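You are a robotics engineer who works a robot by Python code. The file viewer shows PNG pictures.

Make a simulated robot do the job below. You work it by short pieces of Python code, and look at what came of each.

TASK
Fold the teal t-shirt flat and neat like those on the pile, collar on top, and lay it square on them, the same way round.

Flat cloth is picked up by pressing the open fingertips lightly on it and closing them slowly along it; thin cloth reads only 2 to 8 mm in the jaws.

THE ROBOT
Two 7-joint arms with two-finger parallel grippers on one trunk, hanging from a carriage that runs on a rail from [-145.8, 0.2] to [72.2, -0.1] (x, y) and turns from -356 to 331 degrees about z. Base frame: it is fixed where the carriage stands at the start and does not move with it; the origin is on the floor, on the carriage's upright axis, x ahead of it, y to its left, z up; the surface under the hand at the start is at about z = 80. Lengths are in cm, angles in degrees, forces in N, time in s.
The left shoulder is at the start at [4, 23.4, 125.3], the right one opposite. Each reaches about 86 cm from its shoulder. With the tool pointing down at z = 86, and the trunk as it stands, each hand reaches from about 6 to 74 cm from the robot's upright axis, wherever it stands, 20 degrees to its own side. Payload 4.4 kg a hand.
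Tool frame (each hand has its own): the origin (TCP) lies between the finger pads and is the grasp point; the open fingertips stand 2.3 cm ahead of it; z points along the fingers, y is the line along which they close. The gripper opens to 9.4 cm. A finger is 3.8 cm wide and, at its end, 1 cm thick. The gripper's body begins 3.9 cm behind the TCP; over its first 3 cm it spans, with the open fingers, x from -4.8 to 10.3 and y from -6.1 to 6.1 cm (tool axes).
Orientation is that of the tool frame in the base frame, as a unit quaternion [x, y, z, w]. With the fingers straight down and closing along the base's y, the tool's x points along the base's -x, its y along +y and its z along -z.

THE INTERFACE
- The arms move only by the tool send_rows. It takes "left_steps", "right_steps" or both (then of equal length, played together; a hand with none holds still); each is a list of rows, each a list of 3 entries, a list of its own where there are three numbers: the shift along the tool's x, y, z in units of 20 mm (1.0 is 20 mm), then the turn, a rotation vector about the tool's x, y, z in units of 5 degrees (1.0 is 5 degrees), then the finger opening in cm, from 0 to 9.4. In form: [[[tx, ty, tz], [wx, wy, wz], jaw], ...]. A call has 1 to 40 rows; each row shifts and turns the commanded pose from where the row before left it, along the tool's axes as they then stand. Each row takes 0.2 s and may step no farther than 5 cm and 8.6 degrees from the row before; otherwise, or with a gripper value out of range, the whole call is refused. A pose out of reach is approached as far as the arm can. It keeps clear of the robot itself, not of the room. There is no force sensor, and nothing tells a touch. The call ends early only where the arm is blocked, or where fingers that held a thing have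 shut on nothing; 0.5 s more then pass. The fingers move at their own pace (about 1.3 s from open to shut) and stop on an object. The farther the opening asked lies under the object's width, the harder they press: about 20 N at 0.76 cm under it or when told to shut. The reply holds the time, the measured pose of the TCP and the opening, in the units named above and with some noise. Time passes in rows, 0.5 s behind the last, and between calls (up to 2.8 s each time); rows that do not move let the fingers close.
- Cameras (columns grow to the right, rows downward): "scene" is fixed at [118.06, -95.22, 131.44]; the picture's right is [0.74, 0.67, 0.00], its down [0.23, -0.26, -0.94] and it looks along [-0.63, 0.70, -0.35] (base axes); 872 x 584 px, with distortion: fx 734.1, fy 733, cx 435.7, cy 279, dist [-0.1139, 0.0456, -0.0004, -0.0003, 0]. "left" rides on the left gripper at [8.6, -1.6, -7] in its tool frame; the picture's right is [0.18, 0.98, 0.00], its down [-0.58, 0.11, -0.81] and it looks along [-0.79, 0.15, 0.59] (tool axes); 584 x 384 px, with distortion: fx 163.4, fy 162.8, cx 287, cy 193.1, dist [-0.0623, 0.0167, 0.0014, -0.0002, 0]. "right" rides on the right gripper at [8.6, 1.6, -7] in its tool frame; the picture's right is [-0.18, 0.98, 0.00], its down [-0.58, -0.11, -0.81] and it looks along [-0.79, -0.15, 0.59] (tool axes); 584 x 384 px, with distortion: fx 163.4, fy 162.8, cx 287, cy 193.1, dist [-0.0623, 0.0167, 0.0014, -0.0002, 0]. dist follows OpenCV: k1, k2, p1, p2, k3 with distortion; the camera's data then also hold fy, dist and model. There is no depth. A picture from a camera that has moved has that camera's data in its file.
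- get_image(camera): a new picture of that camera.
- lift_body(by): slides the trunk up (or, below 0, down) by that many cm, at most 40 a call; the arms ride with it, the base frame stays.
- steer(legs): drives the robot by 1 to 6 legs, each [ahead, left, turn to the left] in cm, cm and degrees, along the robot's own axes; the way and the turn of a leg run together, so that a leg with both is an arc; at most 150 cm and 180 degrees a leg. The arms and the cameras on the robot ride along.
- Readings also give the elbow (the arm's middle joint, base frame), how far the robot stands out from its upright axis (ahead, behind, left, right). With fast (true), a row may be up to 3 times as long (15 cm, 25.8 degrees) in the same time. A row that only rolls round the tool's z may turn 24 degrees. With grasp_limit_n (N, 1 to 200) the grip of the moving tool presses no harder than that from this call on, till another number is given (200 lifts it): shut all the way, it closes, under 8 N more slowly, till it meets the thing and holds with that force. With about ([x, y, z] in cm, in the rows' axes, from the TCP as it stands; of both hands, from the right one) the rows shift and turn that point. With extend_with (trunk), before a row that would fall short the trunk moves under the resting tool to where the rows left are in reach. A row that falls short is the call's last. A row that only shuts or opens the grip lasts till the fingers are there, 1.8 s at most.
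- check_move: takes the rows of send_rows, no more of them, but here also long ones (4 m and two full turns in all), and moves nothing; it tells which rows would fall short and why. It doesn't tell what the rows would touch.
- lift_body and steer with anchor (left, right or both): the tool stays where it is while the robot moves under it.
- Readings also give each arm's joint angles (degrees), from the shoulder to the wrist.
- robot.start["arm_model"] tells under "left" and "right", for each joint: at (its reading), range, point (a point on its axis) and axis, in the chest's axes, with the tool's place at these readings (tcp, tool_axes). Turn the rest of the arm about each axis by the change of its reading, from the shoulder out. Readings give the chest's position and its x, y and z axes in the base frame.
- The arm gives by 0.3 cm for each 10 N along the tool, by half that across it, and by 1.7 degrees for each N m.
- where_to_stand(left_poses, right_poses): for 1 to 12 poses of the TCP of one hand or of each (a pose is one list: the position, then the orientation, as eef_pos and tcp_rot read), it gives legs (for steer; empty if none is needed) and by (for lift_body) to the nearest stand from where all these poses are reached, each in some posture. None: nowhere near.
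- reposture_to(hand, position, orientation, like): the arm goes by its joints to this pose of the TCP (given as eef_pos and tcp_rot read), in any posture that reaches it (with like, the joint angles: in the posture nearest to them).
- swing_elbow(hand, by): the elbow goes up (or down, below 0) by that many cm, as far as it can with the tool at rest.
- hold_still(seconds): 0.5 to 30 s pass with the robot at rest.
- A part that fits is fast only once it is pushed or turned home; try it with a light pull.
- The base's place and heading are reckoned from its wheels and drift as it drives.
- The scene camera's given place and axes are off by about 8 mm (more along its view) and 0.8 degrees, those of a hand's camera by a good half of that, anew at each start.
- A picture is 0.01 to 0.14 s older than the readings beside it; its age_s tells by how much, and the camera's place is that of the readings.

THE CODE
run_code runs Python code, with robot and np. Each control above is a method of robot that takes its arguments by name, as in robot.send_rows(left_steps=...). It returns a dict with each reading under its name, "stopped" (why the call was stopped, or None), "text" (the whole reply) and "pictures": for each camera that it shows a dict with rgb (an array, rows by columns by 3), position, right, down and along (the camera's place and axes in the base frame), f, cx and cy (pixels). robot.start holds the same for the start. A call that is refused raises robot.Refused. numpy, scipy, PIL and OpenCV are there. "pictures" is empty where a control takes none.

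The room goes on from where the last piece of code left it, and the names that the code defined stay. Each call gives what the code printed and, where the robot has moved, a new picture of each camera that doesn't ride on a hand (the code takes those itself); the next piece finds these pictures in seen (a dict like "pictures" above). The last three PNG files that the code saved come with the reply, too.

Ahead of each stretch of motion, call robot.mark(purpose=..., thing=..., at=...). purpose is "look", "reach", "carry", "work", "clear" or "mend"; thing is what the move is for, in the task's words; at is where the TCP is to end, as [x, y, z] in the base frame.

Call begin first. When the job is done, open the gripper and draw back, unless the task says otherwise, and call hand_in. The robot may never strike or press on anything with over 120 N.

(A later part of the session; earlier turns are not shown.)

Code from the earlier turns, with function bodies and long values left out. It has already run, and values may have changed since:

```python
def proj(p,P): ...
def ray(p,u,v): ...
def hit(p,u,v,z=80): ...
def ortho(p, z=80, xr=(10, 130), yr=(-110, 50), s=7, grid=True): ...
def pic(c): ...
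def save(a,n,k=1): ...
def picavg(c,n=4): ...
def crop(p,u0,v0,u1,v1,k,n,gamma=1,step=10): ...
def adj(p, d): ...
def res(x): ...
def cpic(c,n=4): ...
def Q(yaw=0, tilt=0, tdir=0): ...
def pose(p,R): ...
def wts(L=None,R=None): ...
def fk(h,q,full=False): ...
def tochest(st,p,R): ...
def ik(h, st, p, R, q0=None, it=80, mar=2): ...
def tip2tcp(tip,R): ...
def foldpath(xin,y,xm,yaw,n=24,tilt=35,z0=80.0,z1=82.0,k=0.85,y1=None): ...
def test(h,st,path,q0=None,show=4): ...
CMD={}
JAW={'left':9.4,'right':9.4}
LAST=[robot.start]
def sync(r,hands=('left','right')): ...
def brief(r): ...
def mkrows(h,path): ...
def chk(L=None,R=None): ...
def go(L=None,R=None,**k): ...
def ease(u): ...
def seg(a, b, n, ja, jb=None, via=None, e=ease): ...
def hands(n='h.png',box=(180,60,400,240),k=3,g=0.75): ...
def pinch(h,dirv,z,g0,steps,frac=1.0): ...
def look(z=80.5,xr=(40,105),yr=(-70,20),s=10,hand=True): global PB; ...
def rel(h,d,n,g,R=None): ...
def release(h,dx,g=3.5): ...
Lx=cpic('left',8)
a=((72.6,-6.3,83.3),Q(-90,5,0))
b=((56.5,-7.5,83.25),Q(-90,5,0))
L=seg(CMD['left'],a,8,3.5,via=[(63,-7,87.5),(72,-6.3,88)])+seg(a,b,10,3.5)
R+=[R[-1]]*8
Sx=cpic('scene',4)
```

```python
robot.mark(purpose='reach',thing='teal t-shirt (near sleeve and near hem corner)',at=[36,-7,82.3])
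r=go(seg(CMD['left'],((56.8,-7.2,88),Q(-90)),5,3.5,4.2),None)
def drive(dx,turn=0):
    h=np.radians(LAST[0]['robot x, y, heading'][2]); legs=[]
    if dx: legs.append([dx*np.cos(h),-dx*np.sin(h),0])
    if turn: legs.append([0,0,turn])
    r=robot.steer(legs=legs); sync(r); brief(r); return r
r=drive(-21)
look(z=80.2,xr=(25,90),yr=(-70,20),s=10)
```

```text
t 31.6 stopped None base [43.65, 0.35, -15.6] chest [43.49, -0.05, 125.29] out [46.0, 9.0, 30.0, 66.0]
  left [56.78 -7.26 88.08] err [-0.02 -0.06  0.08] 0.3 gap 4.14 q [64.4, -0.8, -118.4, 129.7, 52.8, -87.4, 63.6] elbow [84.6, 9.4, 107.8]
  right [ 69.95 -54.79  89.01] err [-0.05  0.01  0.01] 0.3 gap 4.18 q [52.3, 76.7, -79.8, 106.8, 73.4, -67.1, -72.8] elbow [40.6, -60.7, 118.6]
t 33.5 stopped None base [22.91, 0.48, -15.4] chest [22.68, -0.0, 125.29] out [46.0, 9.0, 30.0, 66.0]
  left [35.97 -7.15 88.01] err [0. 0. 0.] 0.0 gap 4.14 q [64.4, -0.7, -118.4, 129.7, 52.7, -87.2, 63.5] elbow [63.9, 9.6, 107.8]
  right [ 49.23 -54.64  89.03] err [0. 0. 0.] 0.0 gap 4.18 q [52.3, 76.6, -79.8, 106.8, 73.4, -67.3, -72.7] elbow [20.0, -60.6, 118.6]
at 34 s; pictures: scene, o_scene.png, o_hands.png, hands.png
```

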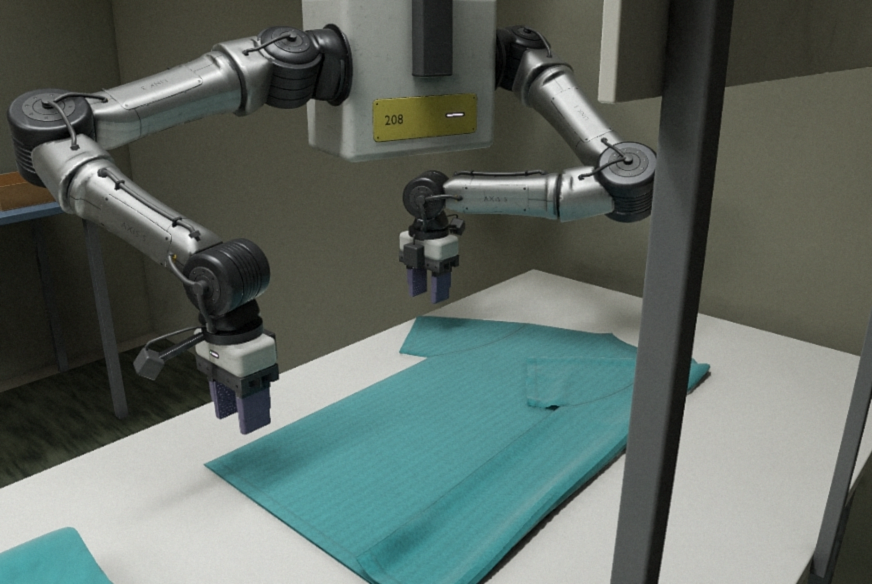

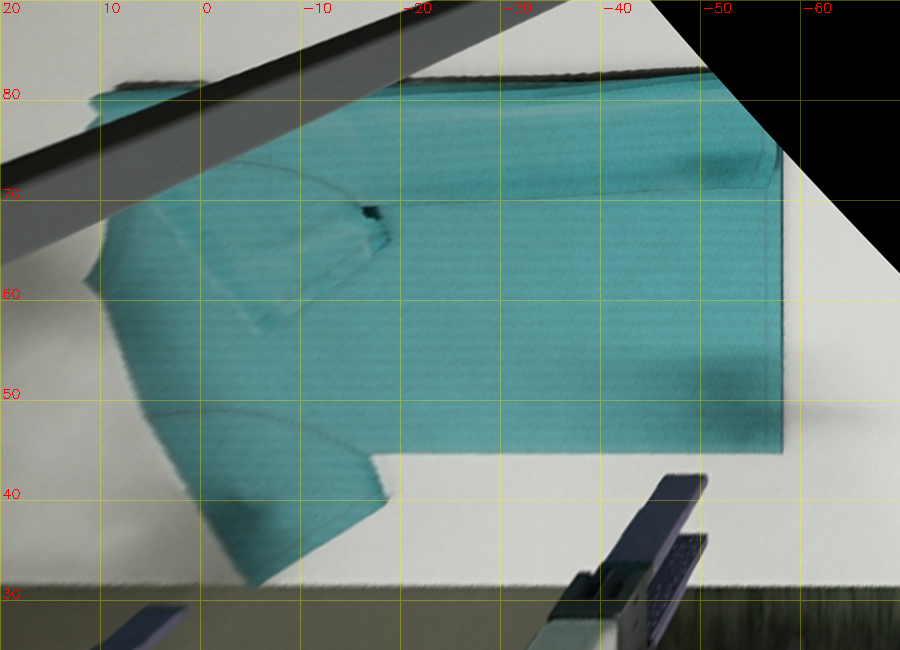

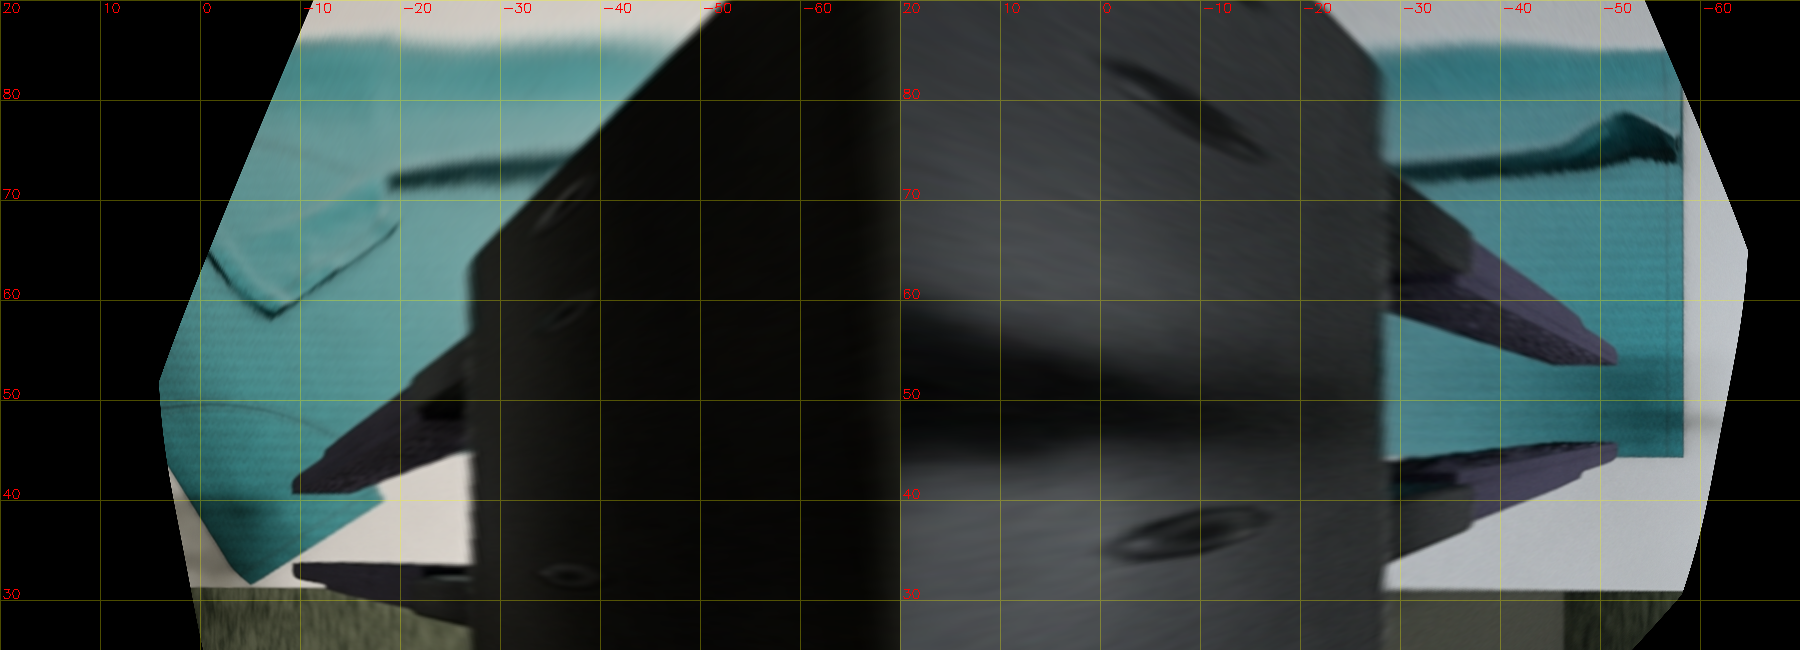

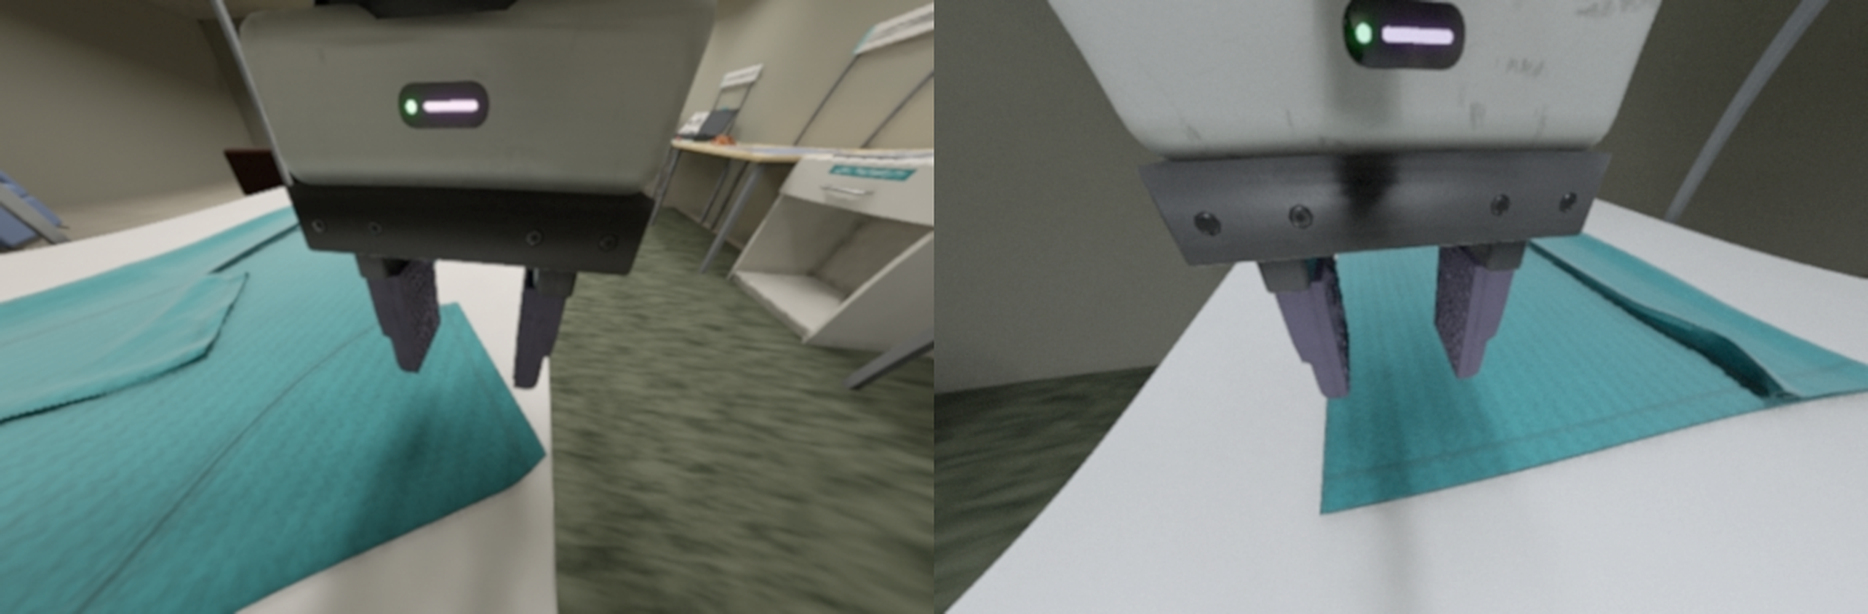

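```python
L=seg(CMD['left'],((35.6,-6.6,82.27),Q(-90)),7,4.2,3.7,via=[(35.6,-6.6,85)])
R=seg(CMD['right'],((46.7,-55.0,82.25),Q(90)),7,4.2,3.7,via=[(46.7,-55,85)])
r=go(L,R)
st=[3.3,2.9,2.5,2.1,1.7,1.3,0.7,0,0,0,0]
def pinch(h,dirv,z,g0,steps,frac=1.0):
    # the hand follows one row behind the jaws, which begin late
    p,R=CMD[h]; out=[]; dirv=np.array(dirv,float); prev=g0
    for g in steps:
        q=p+dirv*frac*(g0-max(prev,0.5))/2; q[2]=z; out.append((q,R,g)); prev=g
    return out
r=go(pinch('left',(1,0,0),82.29,3.7,st),pinch('right',(1,0,0),82.27,3.7,st))
hands()
```

```text
t 35.2 stopped None base [22.86, 0.48, -15.4] chest [22.7, -0.02, 125.33] out [44.0, 9.0, 30.0, 66.0]
  left [35.62 -6.59 82.55] err [0.02 0.01 0.28] 0.2 gap 3.65 q [59.8, 0.5, -124.0, 123.7, 46.0, -82.8, 61.1] elbow [62.5, 10.9, 105.0]
  right [ 46.8  -55.01  82.48] err [ 0.1  -0.01  0.23] 0.3 gap 3.65 q [45.6, 74.9, -82.5, 102.3, 69.3, -58.1, -72.9] elbow [19.9, -60.2, 116.7]
t 38.0 stopped None base [22.86, 0.48, -15.4] chest [22.66, -0.04, 125.29] out [45.0, 9.0, 31.0, 65.0]
  left [37.1  -6.7  82.55] err [-0.1  -0.1   0.26] 0.5 gap 0.8 q [61.1, 2.2, -123.3, 123.5, 46.8, -81.1, 58.8] elbow [63.3, 11.9, 105.7]
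  right [ 48.25 -55.07  82.51] err [-0.05 -0.07  0.24] 0.4 gap 0.72 q [46.4, 73.1, -81.9, 100.6, 69.6, -59.5, -73.4] elbow [21.0, -60.1, 116.1]
at 38 s; pictures: scene, h.png
```

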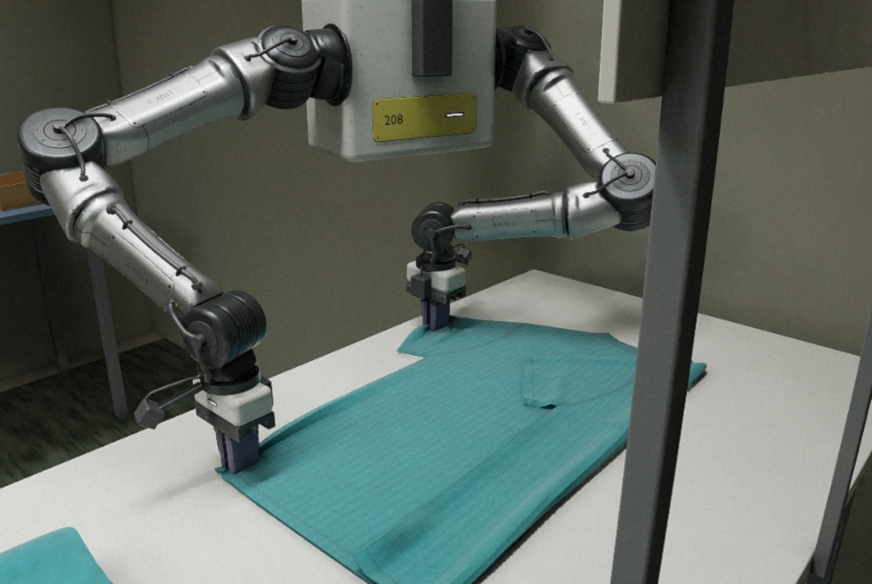

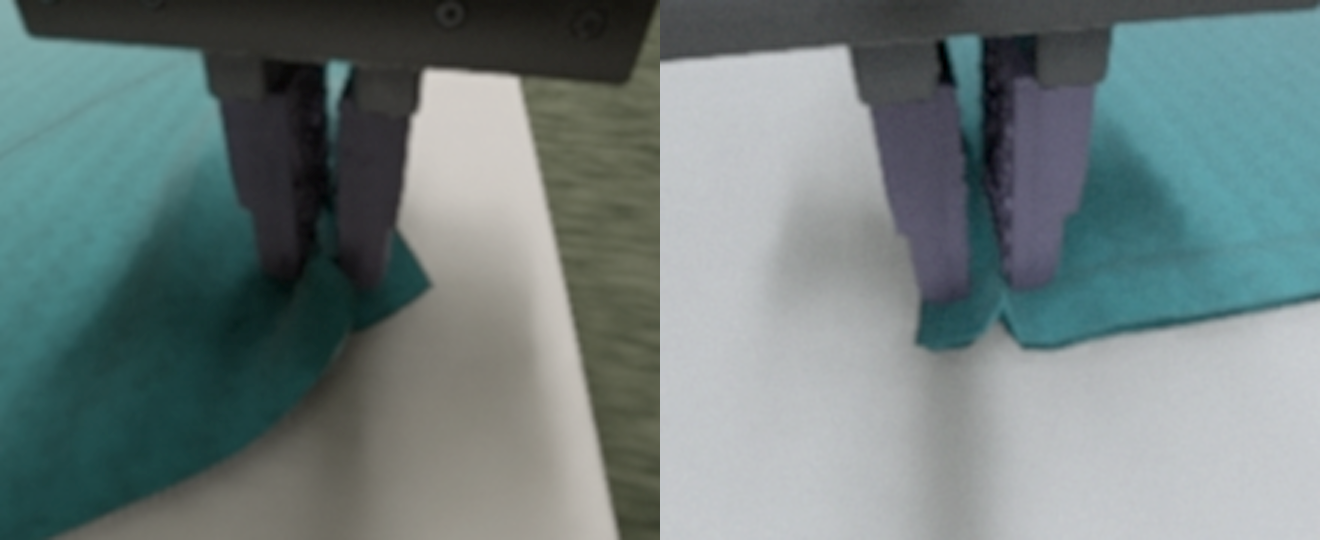

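```python
Sx=cpic('scene',4); save(ortho(Sx,z=80.3,xr=(30,90),yr=(-65,18),s=16),'o_scene.png')
```

```text
at 38 s; pictures: o_scene.png
```

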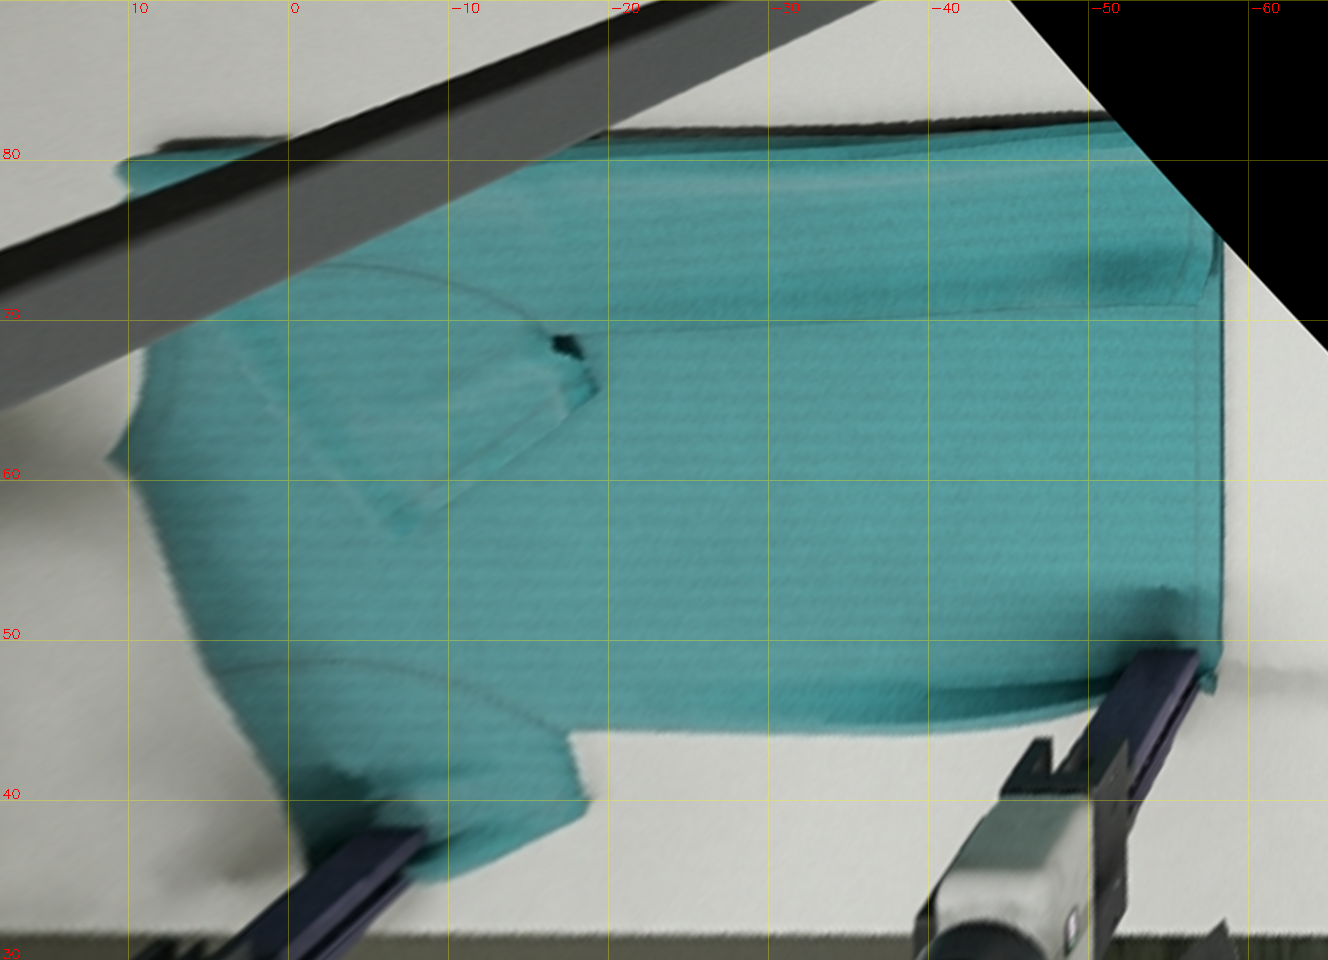

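```python
robot.mark(purpose='work',thing='teal t-shirt (fold the near side in)',at=[70.7,-6.6,84.3])
def foldpath2(p0,p1,h,yaw,tilt,tdir,n=20,bias=0.5):
    p0=np.array(p0,float); p1=np.array(p1,float); out=[]
    for i in range(1,n+1):
        s=ease(i/n); w=bias*(1-np.cos(np.pi*s))/2+(1-bias)*s
        R=Q(yaw,tilt*s,tdir); tip=p0+(p1-p0)*w; tip[2]+=h*np.sin(np.pi*s)
        out.append((tip2tcp(tip,R),R,0))
    return out
FL=foldpath2((37.2,-6.6,80.2),(69.8,-6.6,82.2),12.8,-90,25,180,bias=0.6)
FR=foldpath2((48.3,-55,80.2),(61.3,-55,81.9),4.6,90,25,180,bias=0.6)
chk(FL,FR)
r=go(FL,FR); look(z=80.3,xr=(40,95),yr=(-65,18),s=11)
```

```text
every row is in reach
t 42.6 stopped None base [22.86, 0.48, -15.4] chest [22.68, -0.0, 125.25] out [65.0, 9.0, 41.0, 54.0]
  left [70.78 -6.67 84.29] err [ 0.01 -0.07  0.01] 0.4 gap 0.42 q [69.6, 19.5, -101.8, 76.1, 99.5, -75.2, -20.8] elbow [67.9, 21.8, 112.0]
  right [ 62.28 -54.93  83.99] err [0.01 0.07 0.01] 0.4 gap 0.42 q [61.2, 43.4, -83.4, 60.4, 79.1, -92.8, -87.7] elbow [39.0, -53.2, 111.4]
at 43 s; pictures: scene, o_scene.png, o_hands.png, hands.png
```

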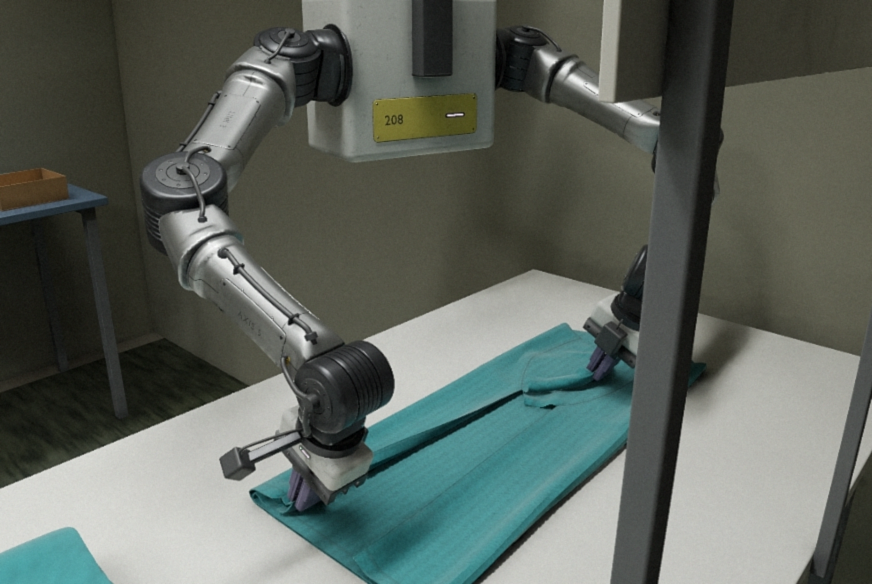

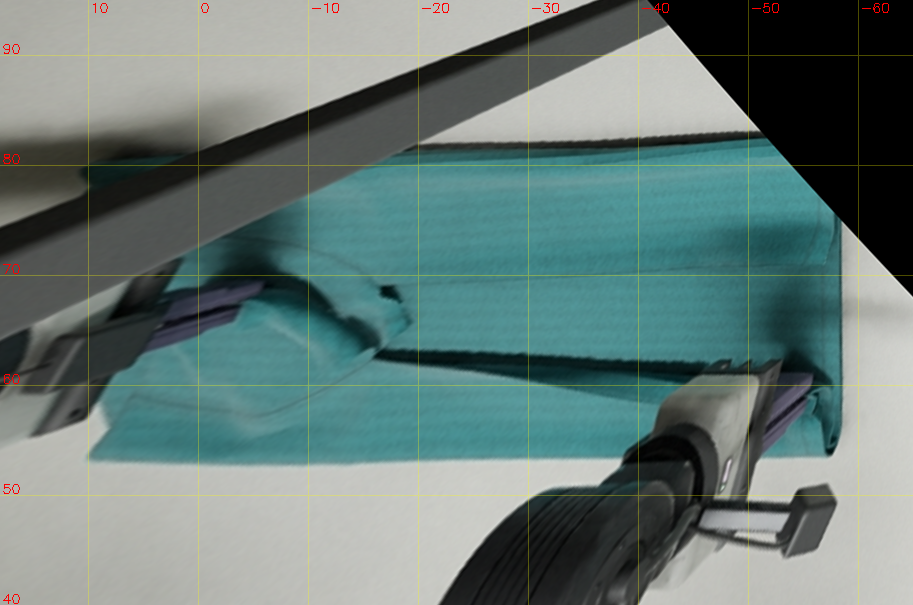

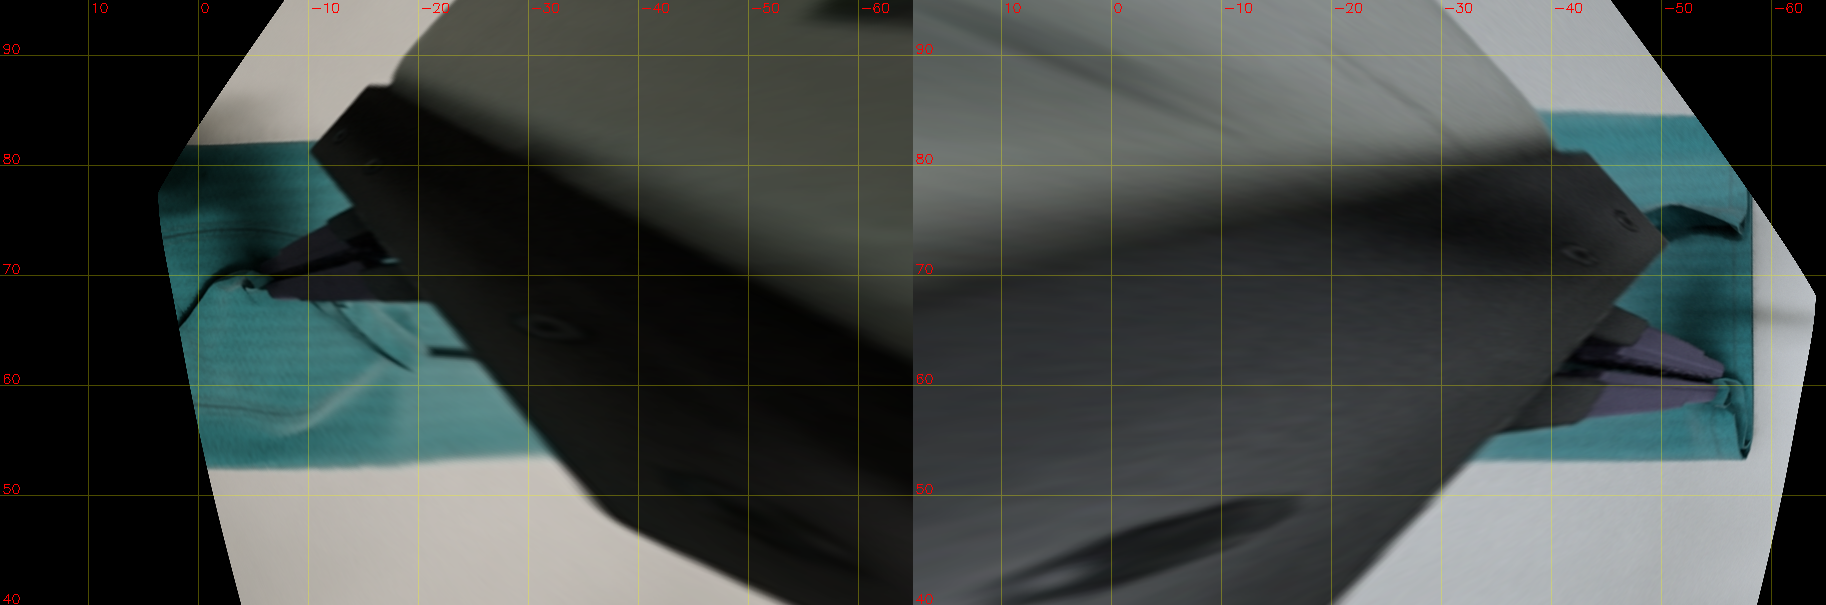

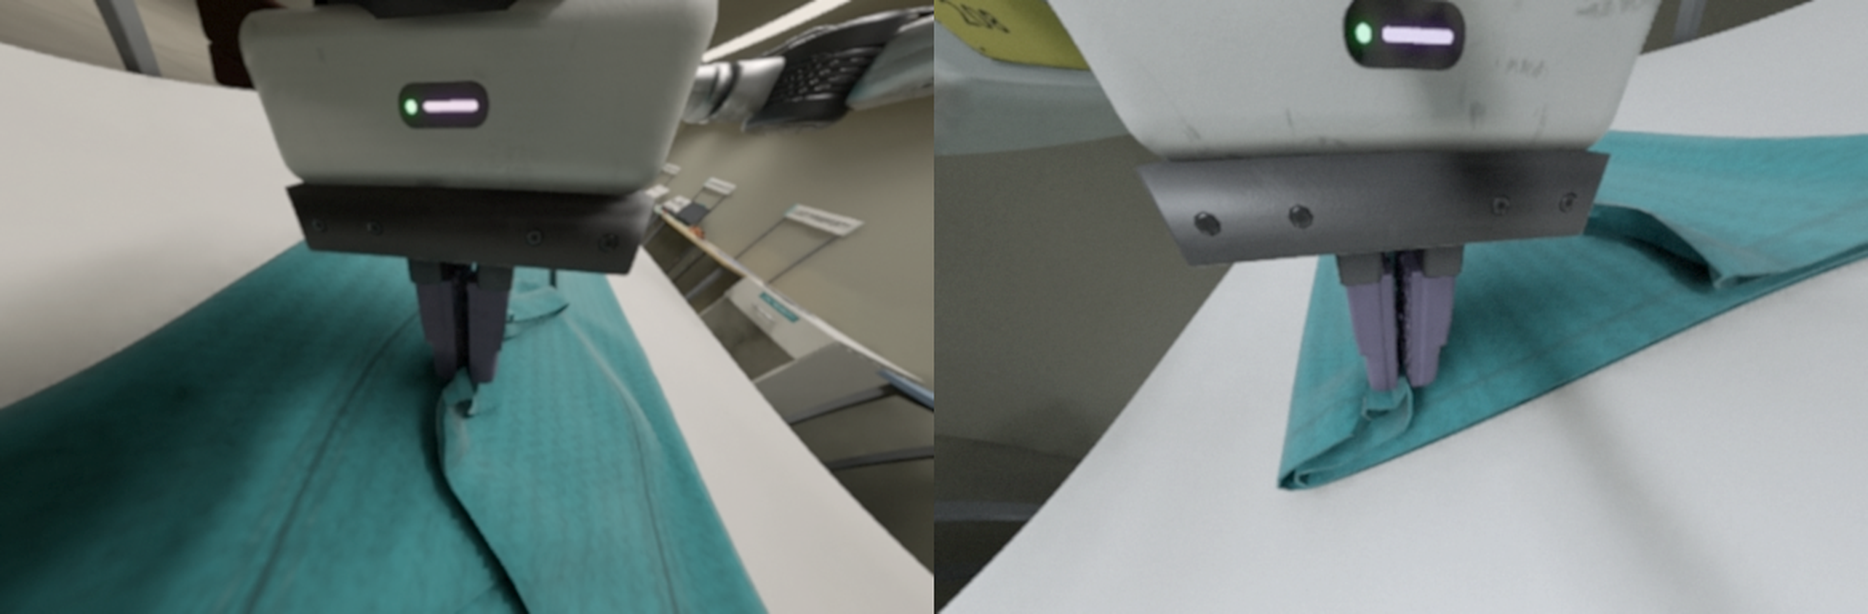

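```python
L=seg(CMD['left'],(CMD['left'][0]+[2.3,0,0],CMD['left'][1]),4,0)
R=seg(CMD['right'],(CMD['right'][0]+[2.4,0,0],CMD['right'][1]),4,0)
r=go(L,R); look(z=80.3,xr=(40,95),yr=(-65,18),s=11)
Sx=cpic('scene',4); crop(Sx,470,310,650,440,7,'a.png',0.8)
```

```text
t 43.8 stopped None base [22.86, 0.48, -15.4] chest [22.7, -0.0, 125.25] out [68.0, 9.0, 40.0, 52.0]
  left [73.13 -6.64 84.29] err [ 0.06 -0.04  0.01] 0.3 gap 0.42 q [69.5, 18.2, -100.7, 70.5, 100.4, -77.0, -25.0] elbow [67.9, 20.9, 111.9]
  right [ 64.71 -54.94  84.  ] err [0.04 0.06 0.02] 0.3 gap 0.42 q [62.4, 38.8, -83.1, 52.5, 78.7, -93.3, -91.0] elbow [41.4, -51.3, 111.1]
at 44 s; pictures: scene, o_hands.png, hands.png, a.png
```

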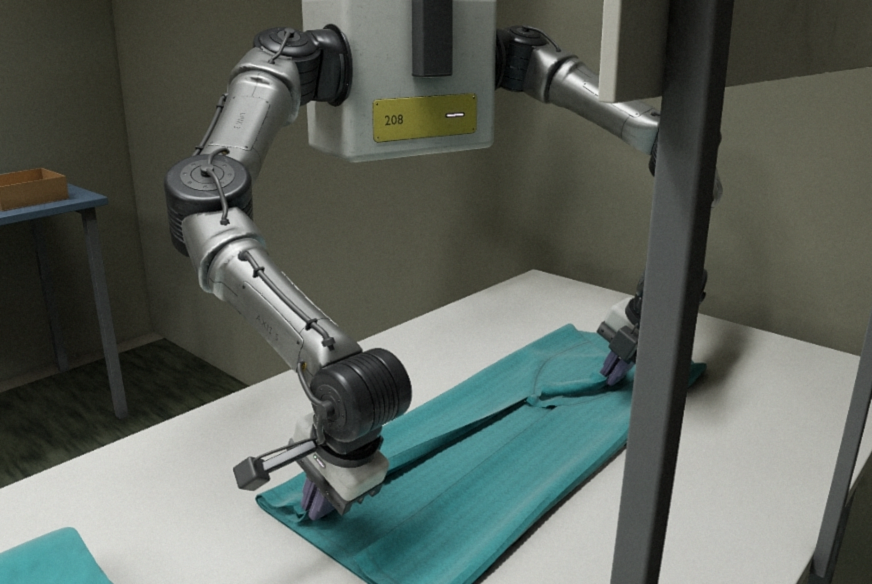

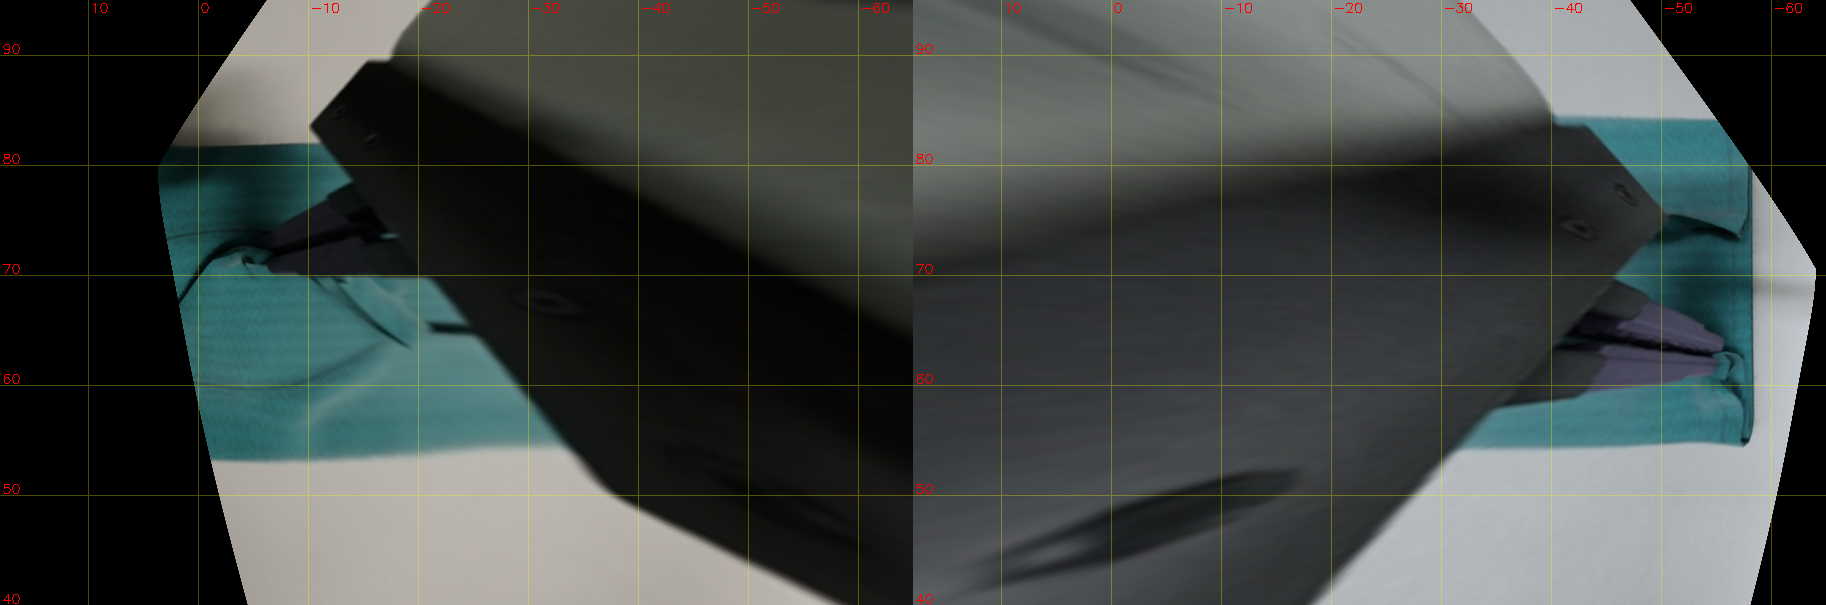

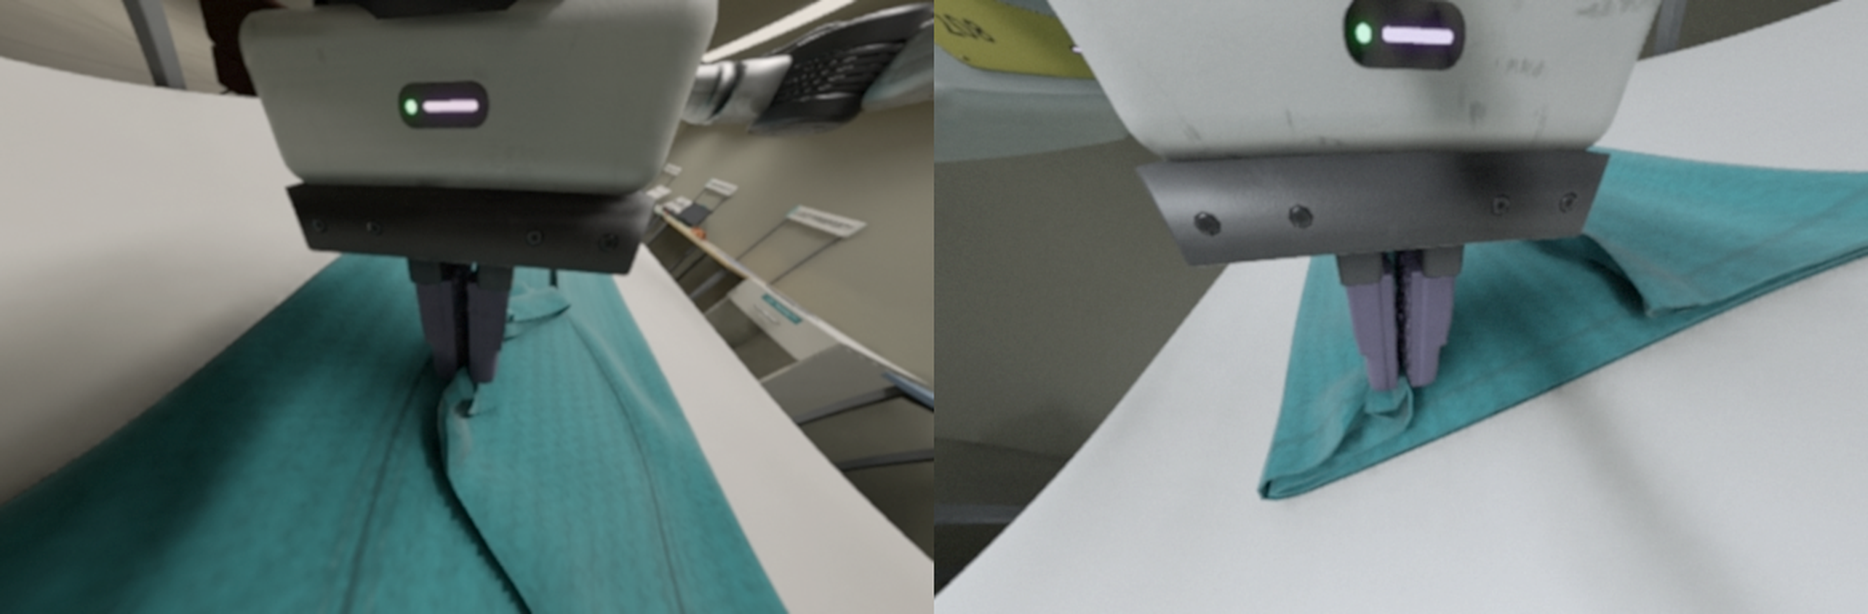

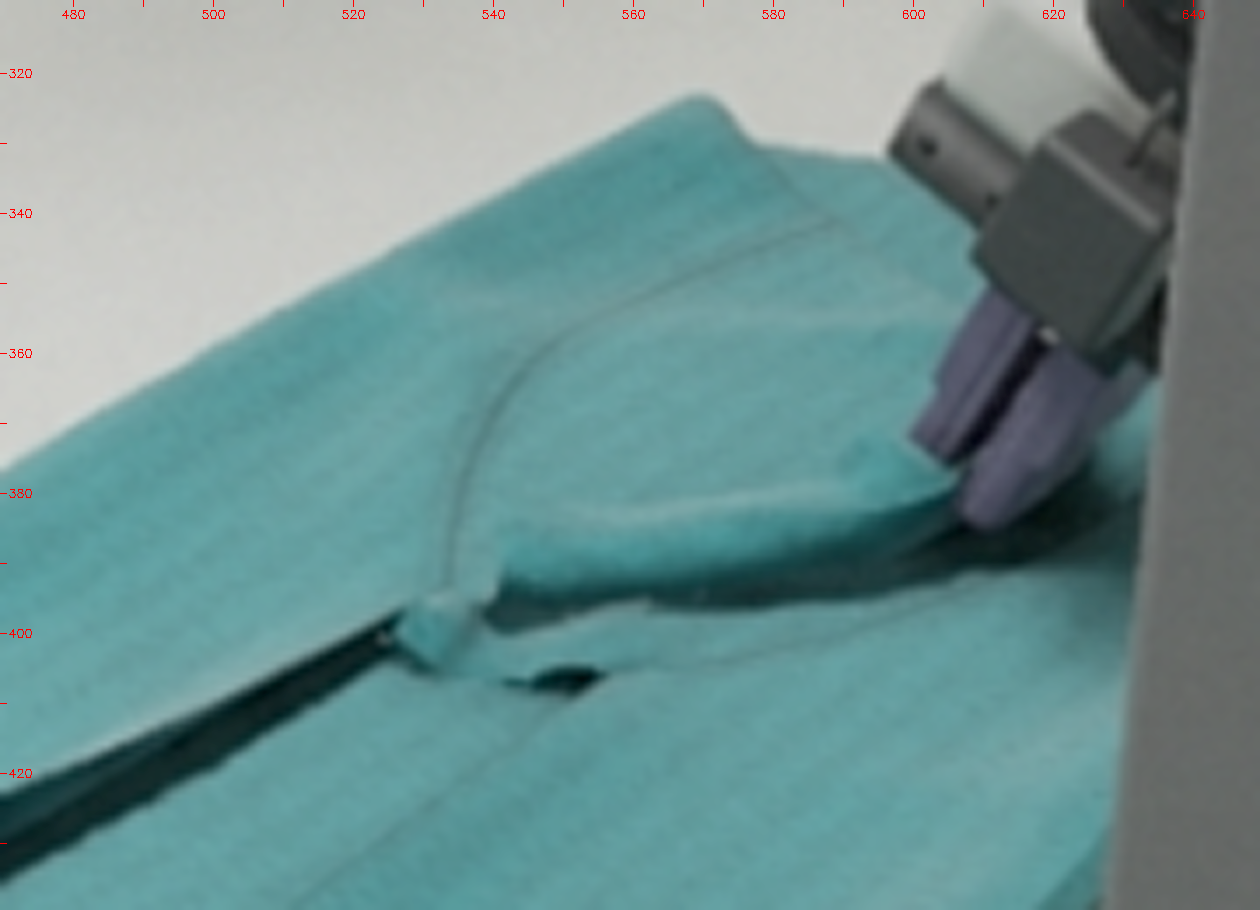

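```python
robot.mark(purpose='clear',thing='teal t-shirt (let go of the near side and smooth it)',at=[81,-8.5,84])
def T(tip,R): return (tip2tcp(tip,R),R)
aL=T((71.6,-6.8,81.75),Q(-90,6,0)); bL=T((81.5,-8.5,81.75),Q(-90,8,0))
aR=T((62.9,-54.5,81.25),Q(90,6,0)); bR=T((68.8,-54.5,81.25),Q(90,8,0))
L=seg(CMD['left'],aL,7,1.0,5.0)+seg(aL,bL,8,5.0)
R=seg(CMD['right'],aR,7,1.0,4.0)+seg(aR,bR,8,4.0)
r=go(L,R); look(z=80.5,xr=(40,95),yr=(-65,18),s=11)
Sx=cpic('scene',4); crop(Sx,470,310,650,440,7,'a.png',0.8)
```

```text
t 47.5 stopped None base [22.86, 0.48, -15.4] chest [22.67, 0.01, 125.31] out [64.0, 9.0, 38.0, 57.0]
  left [81.17 -8.55 84.03] err [-0.01 -0.05  0.  ] 0.3 gap 5.05 q [75.4, 15.0, -109.7, 71.1, 74.8, -61.9, -10.5] elbow [68.8, 18.7, 115.0]
  right [ 68.51 -54.49  83.51] err [ 0.03  0.01 -0.02] 0.4 gap 4.03 q [56.9, 48.2, -77.3, 69.6, 72.6, -63.3, -83.6] elbow [35.7, -54.8, 111.0]
at 47 s; pictures: scene, o_hands.png, hands.png, a.png
```

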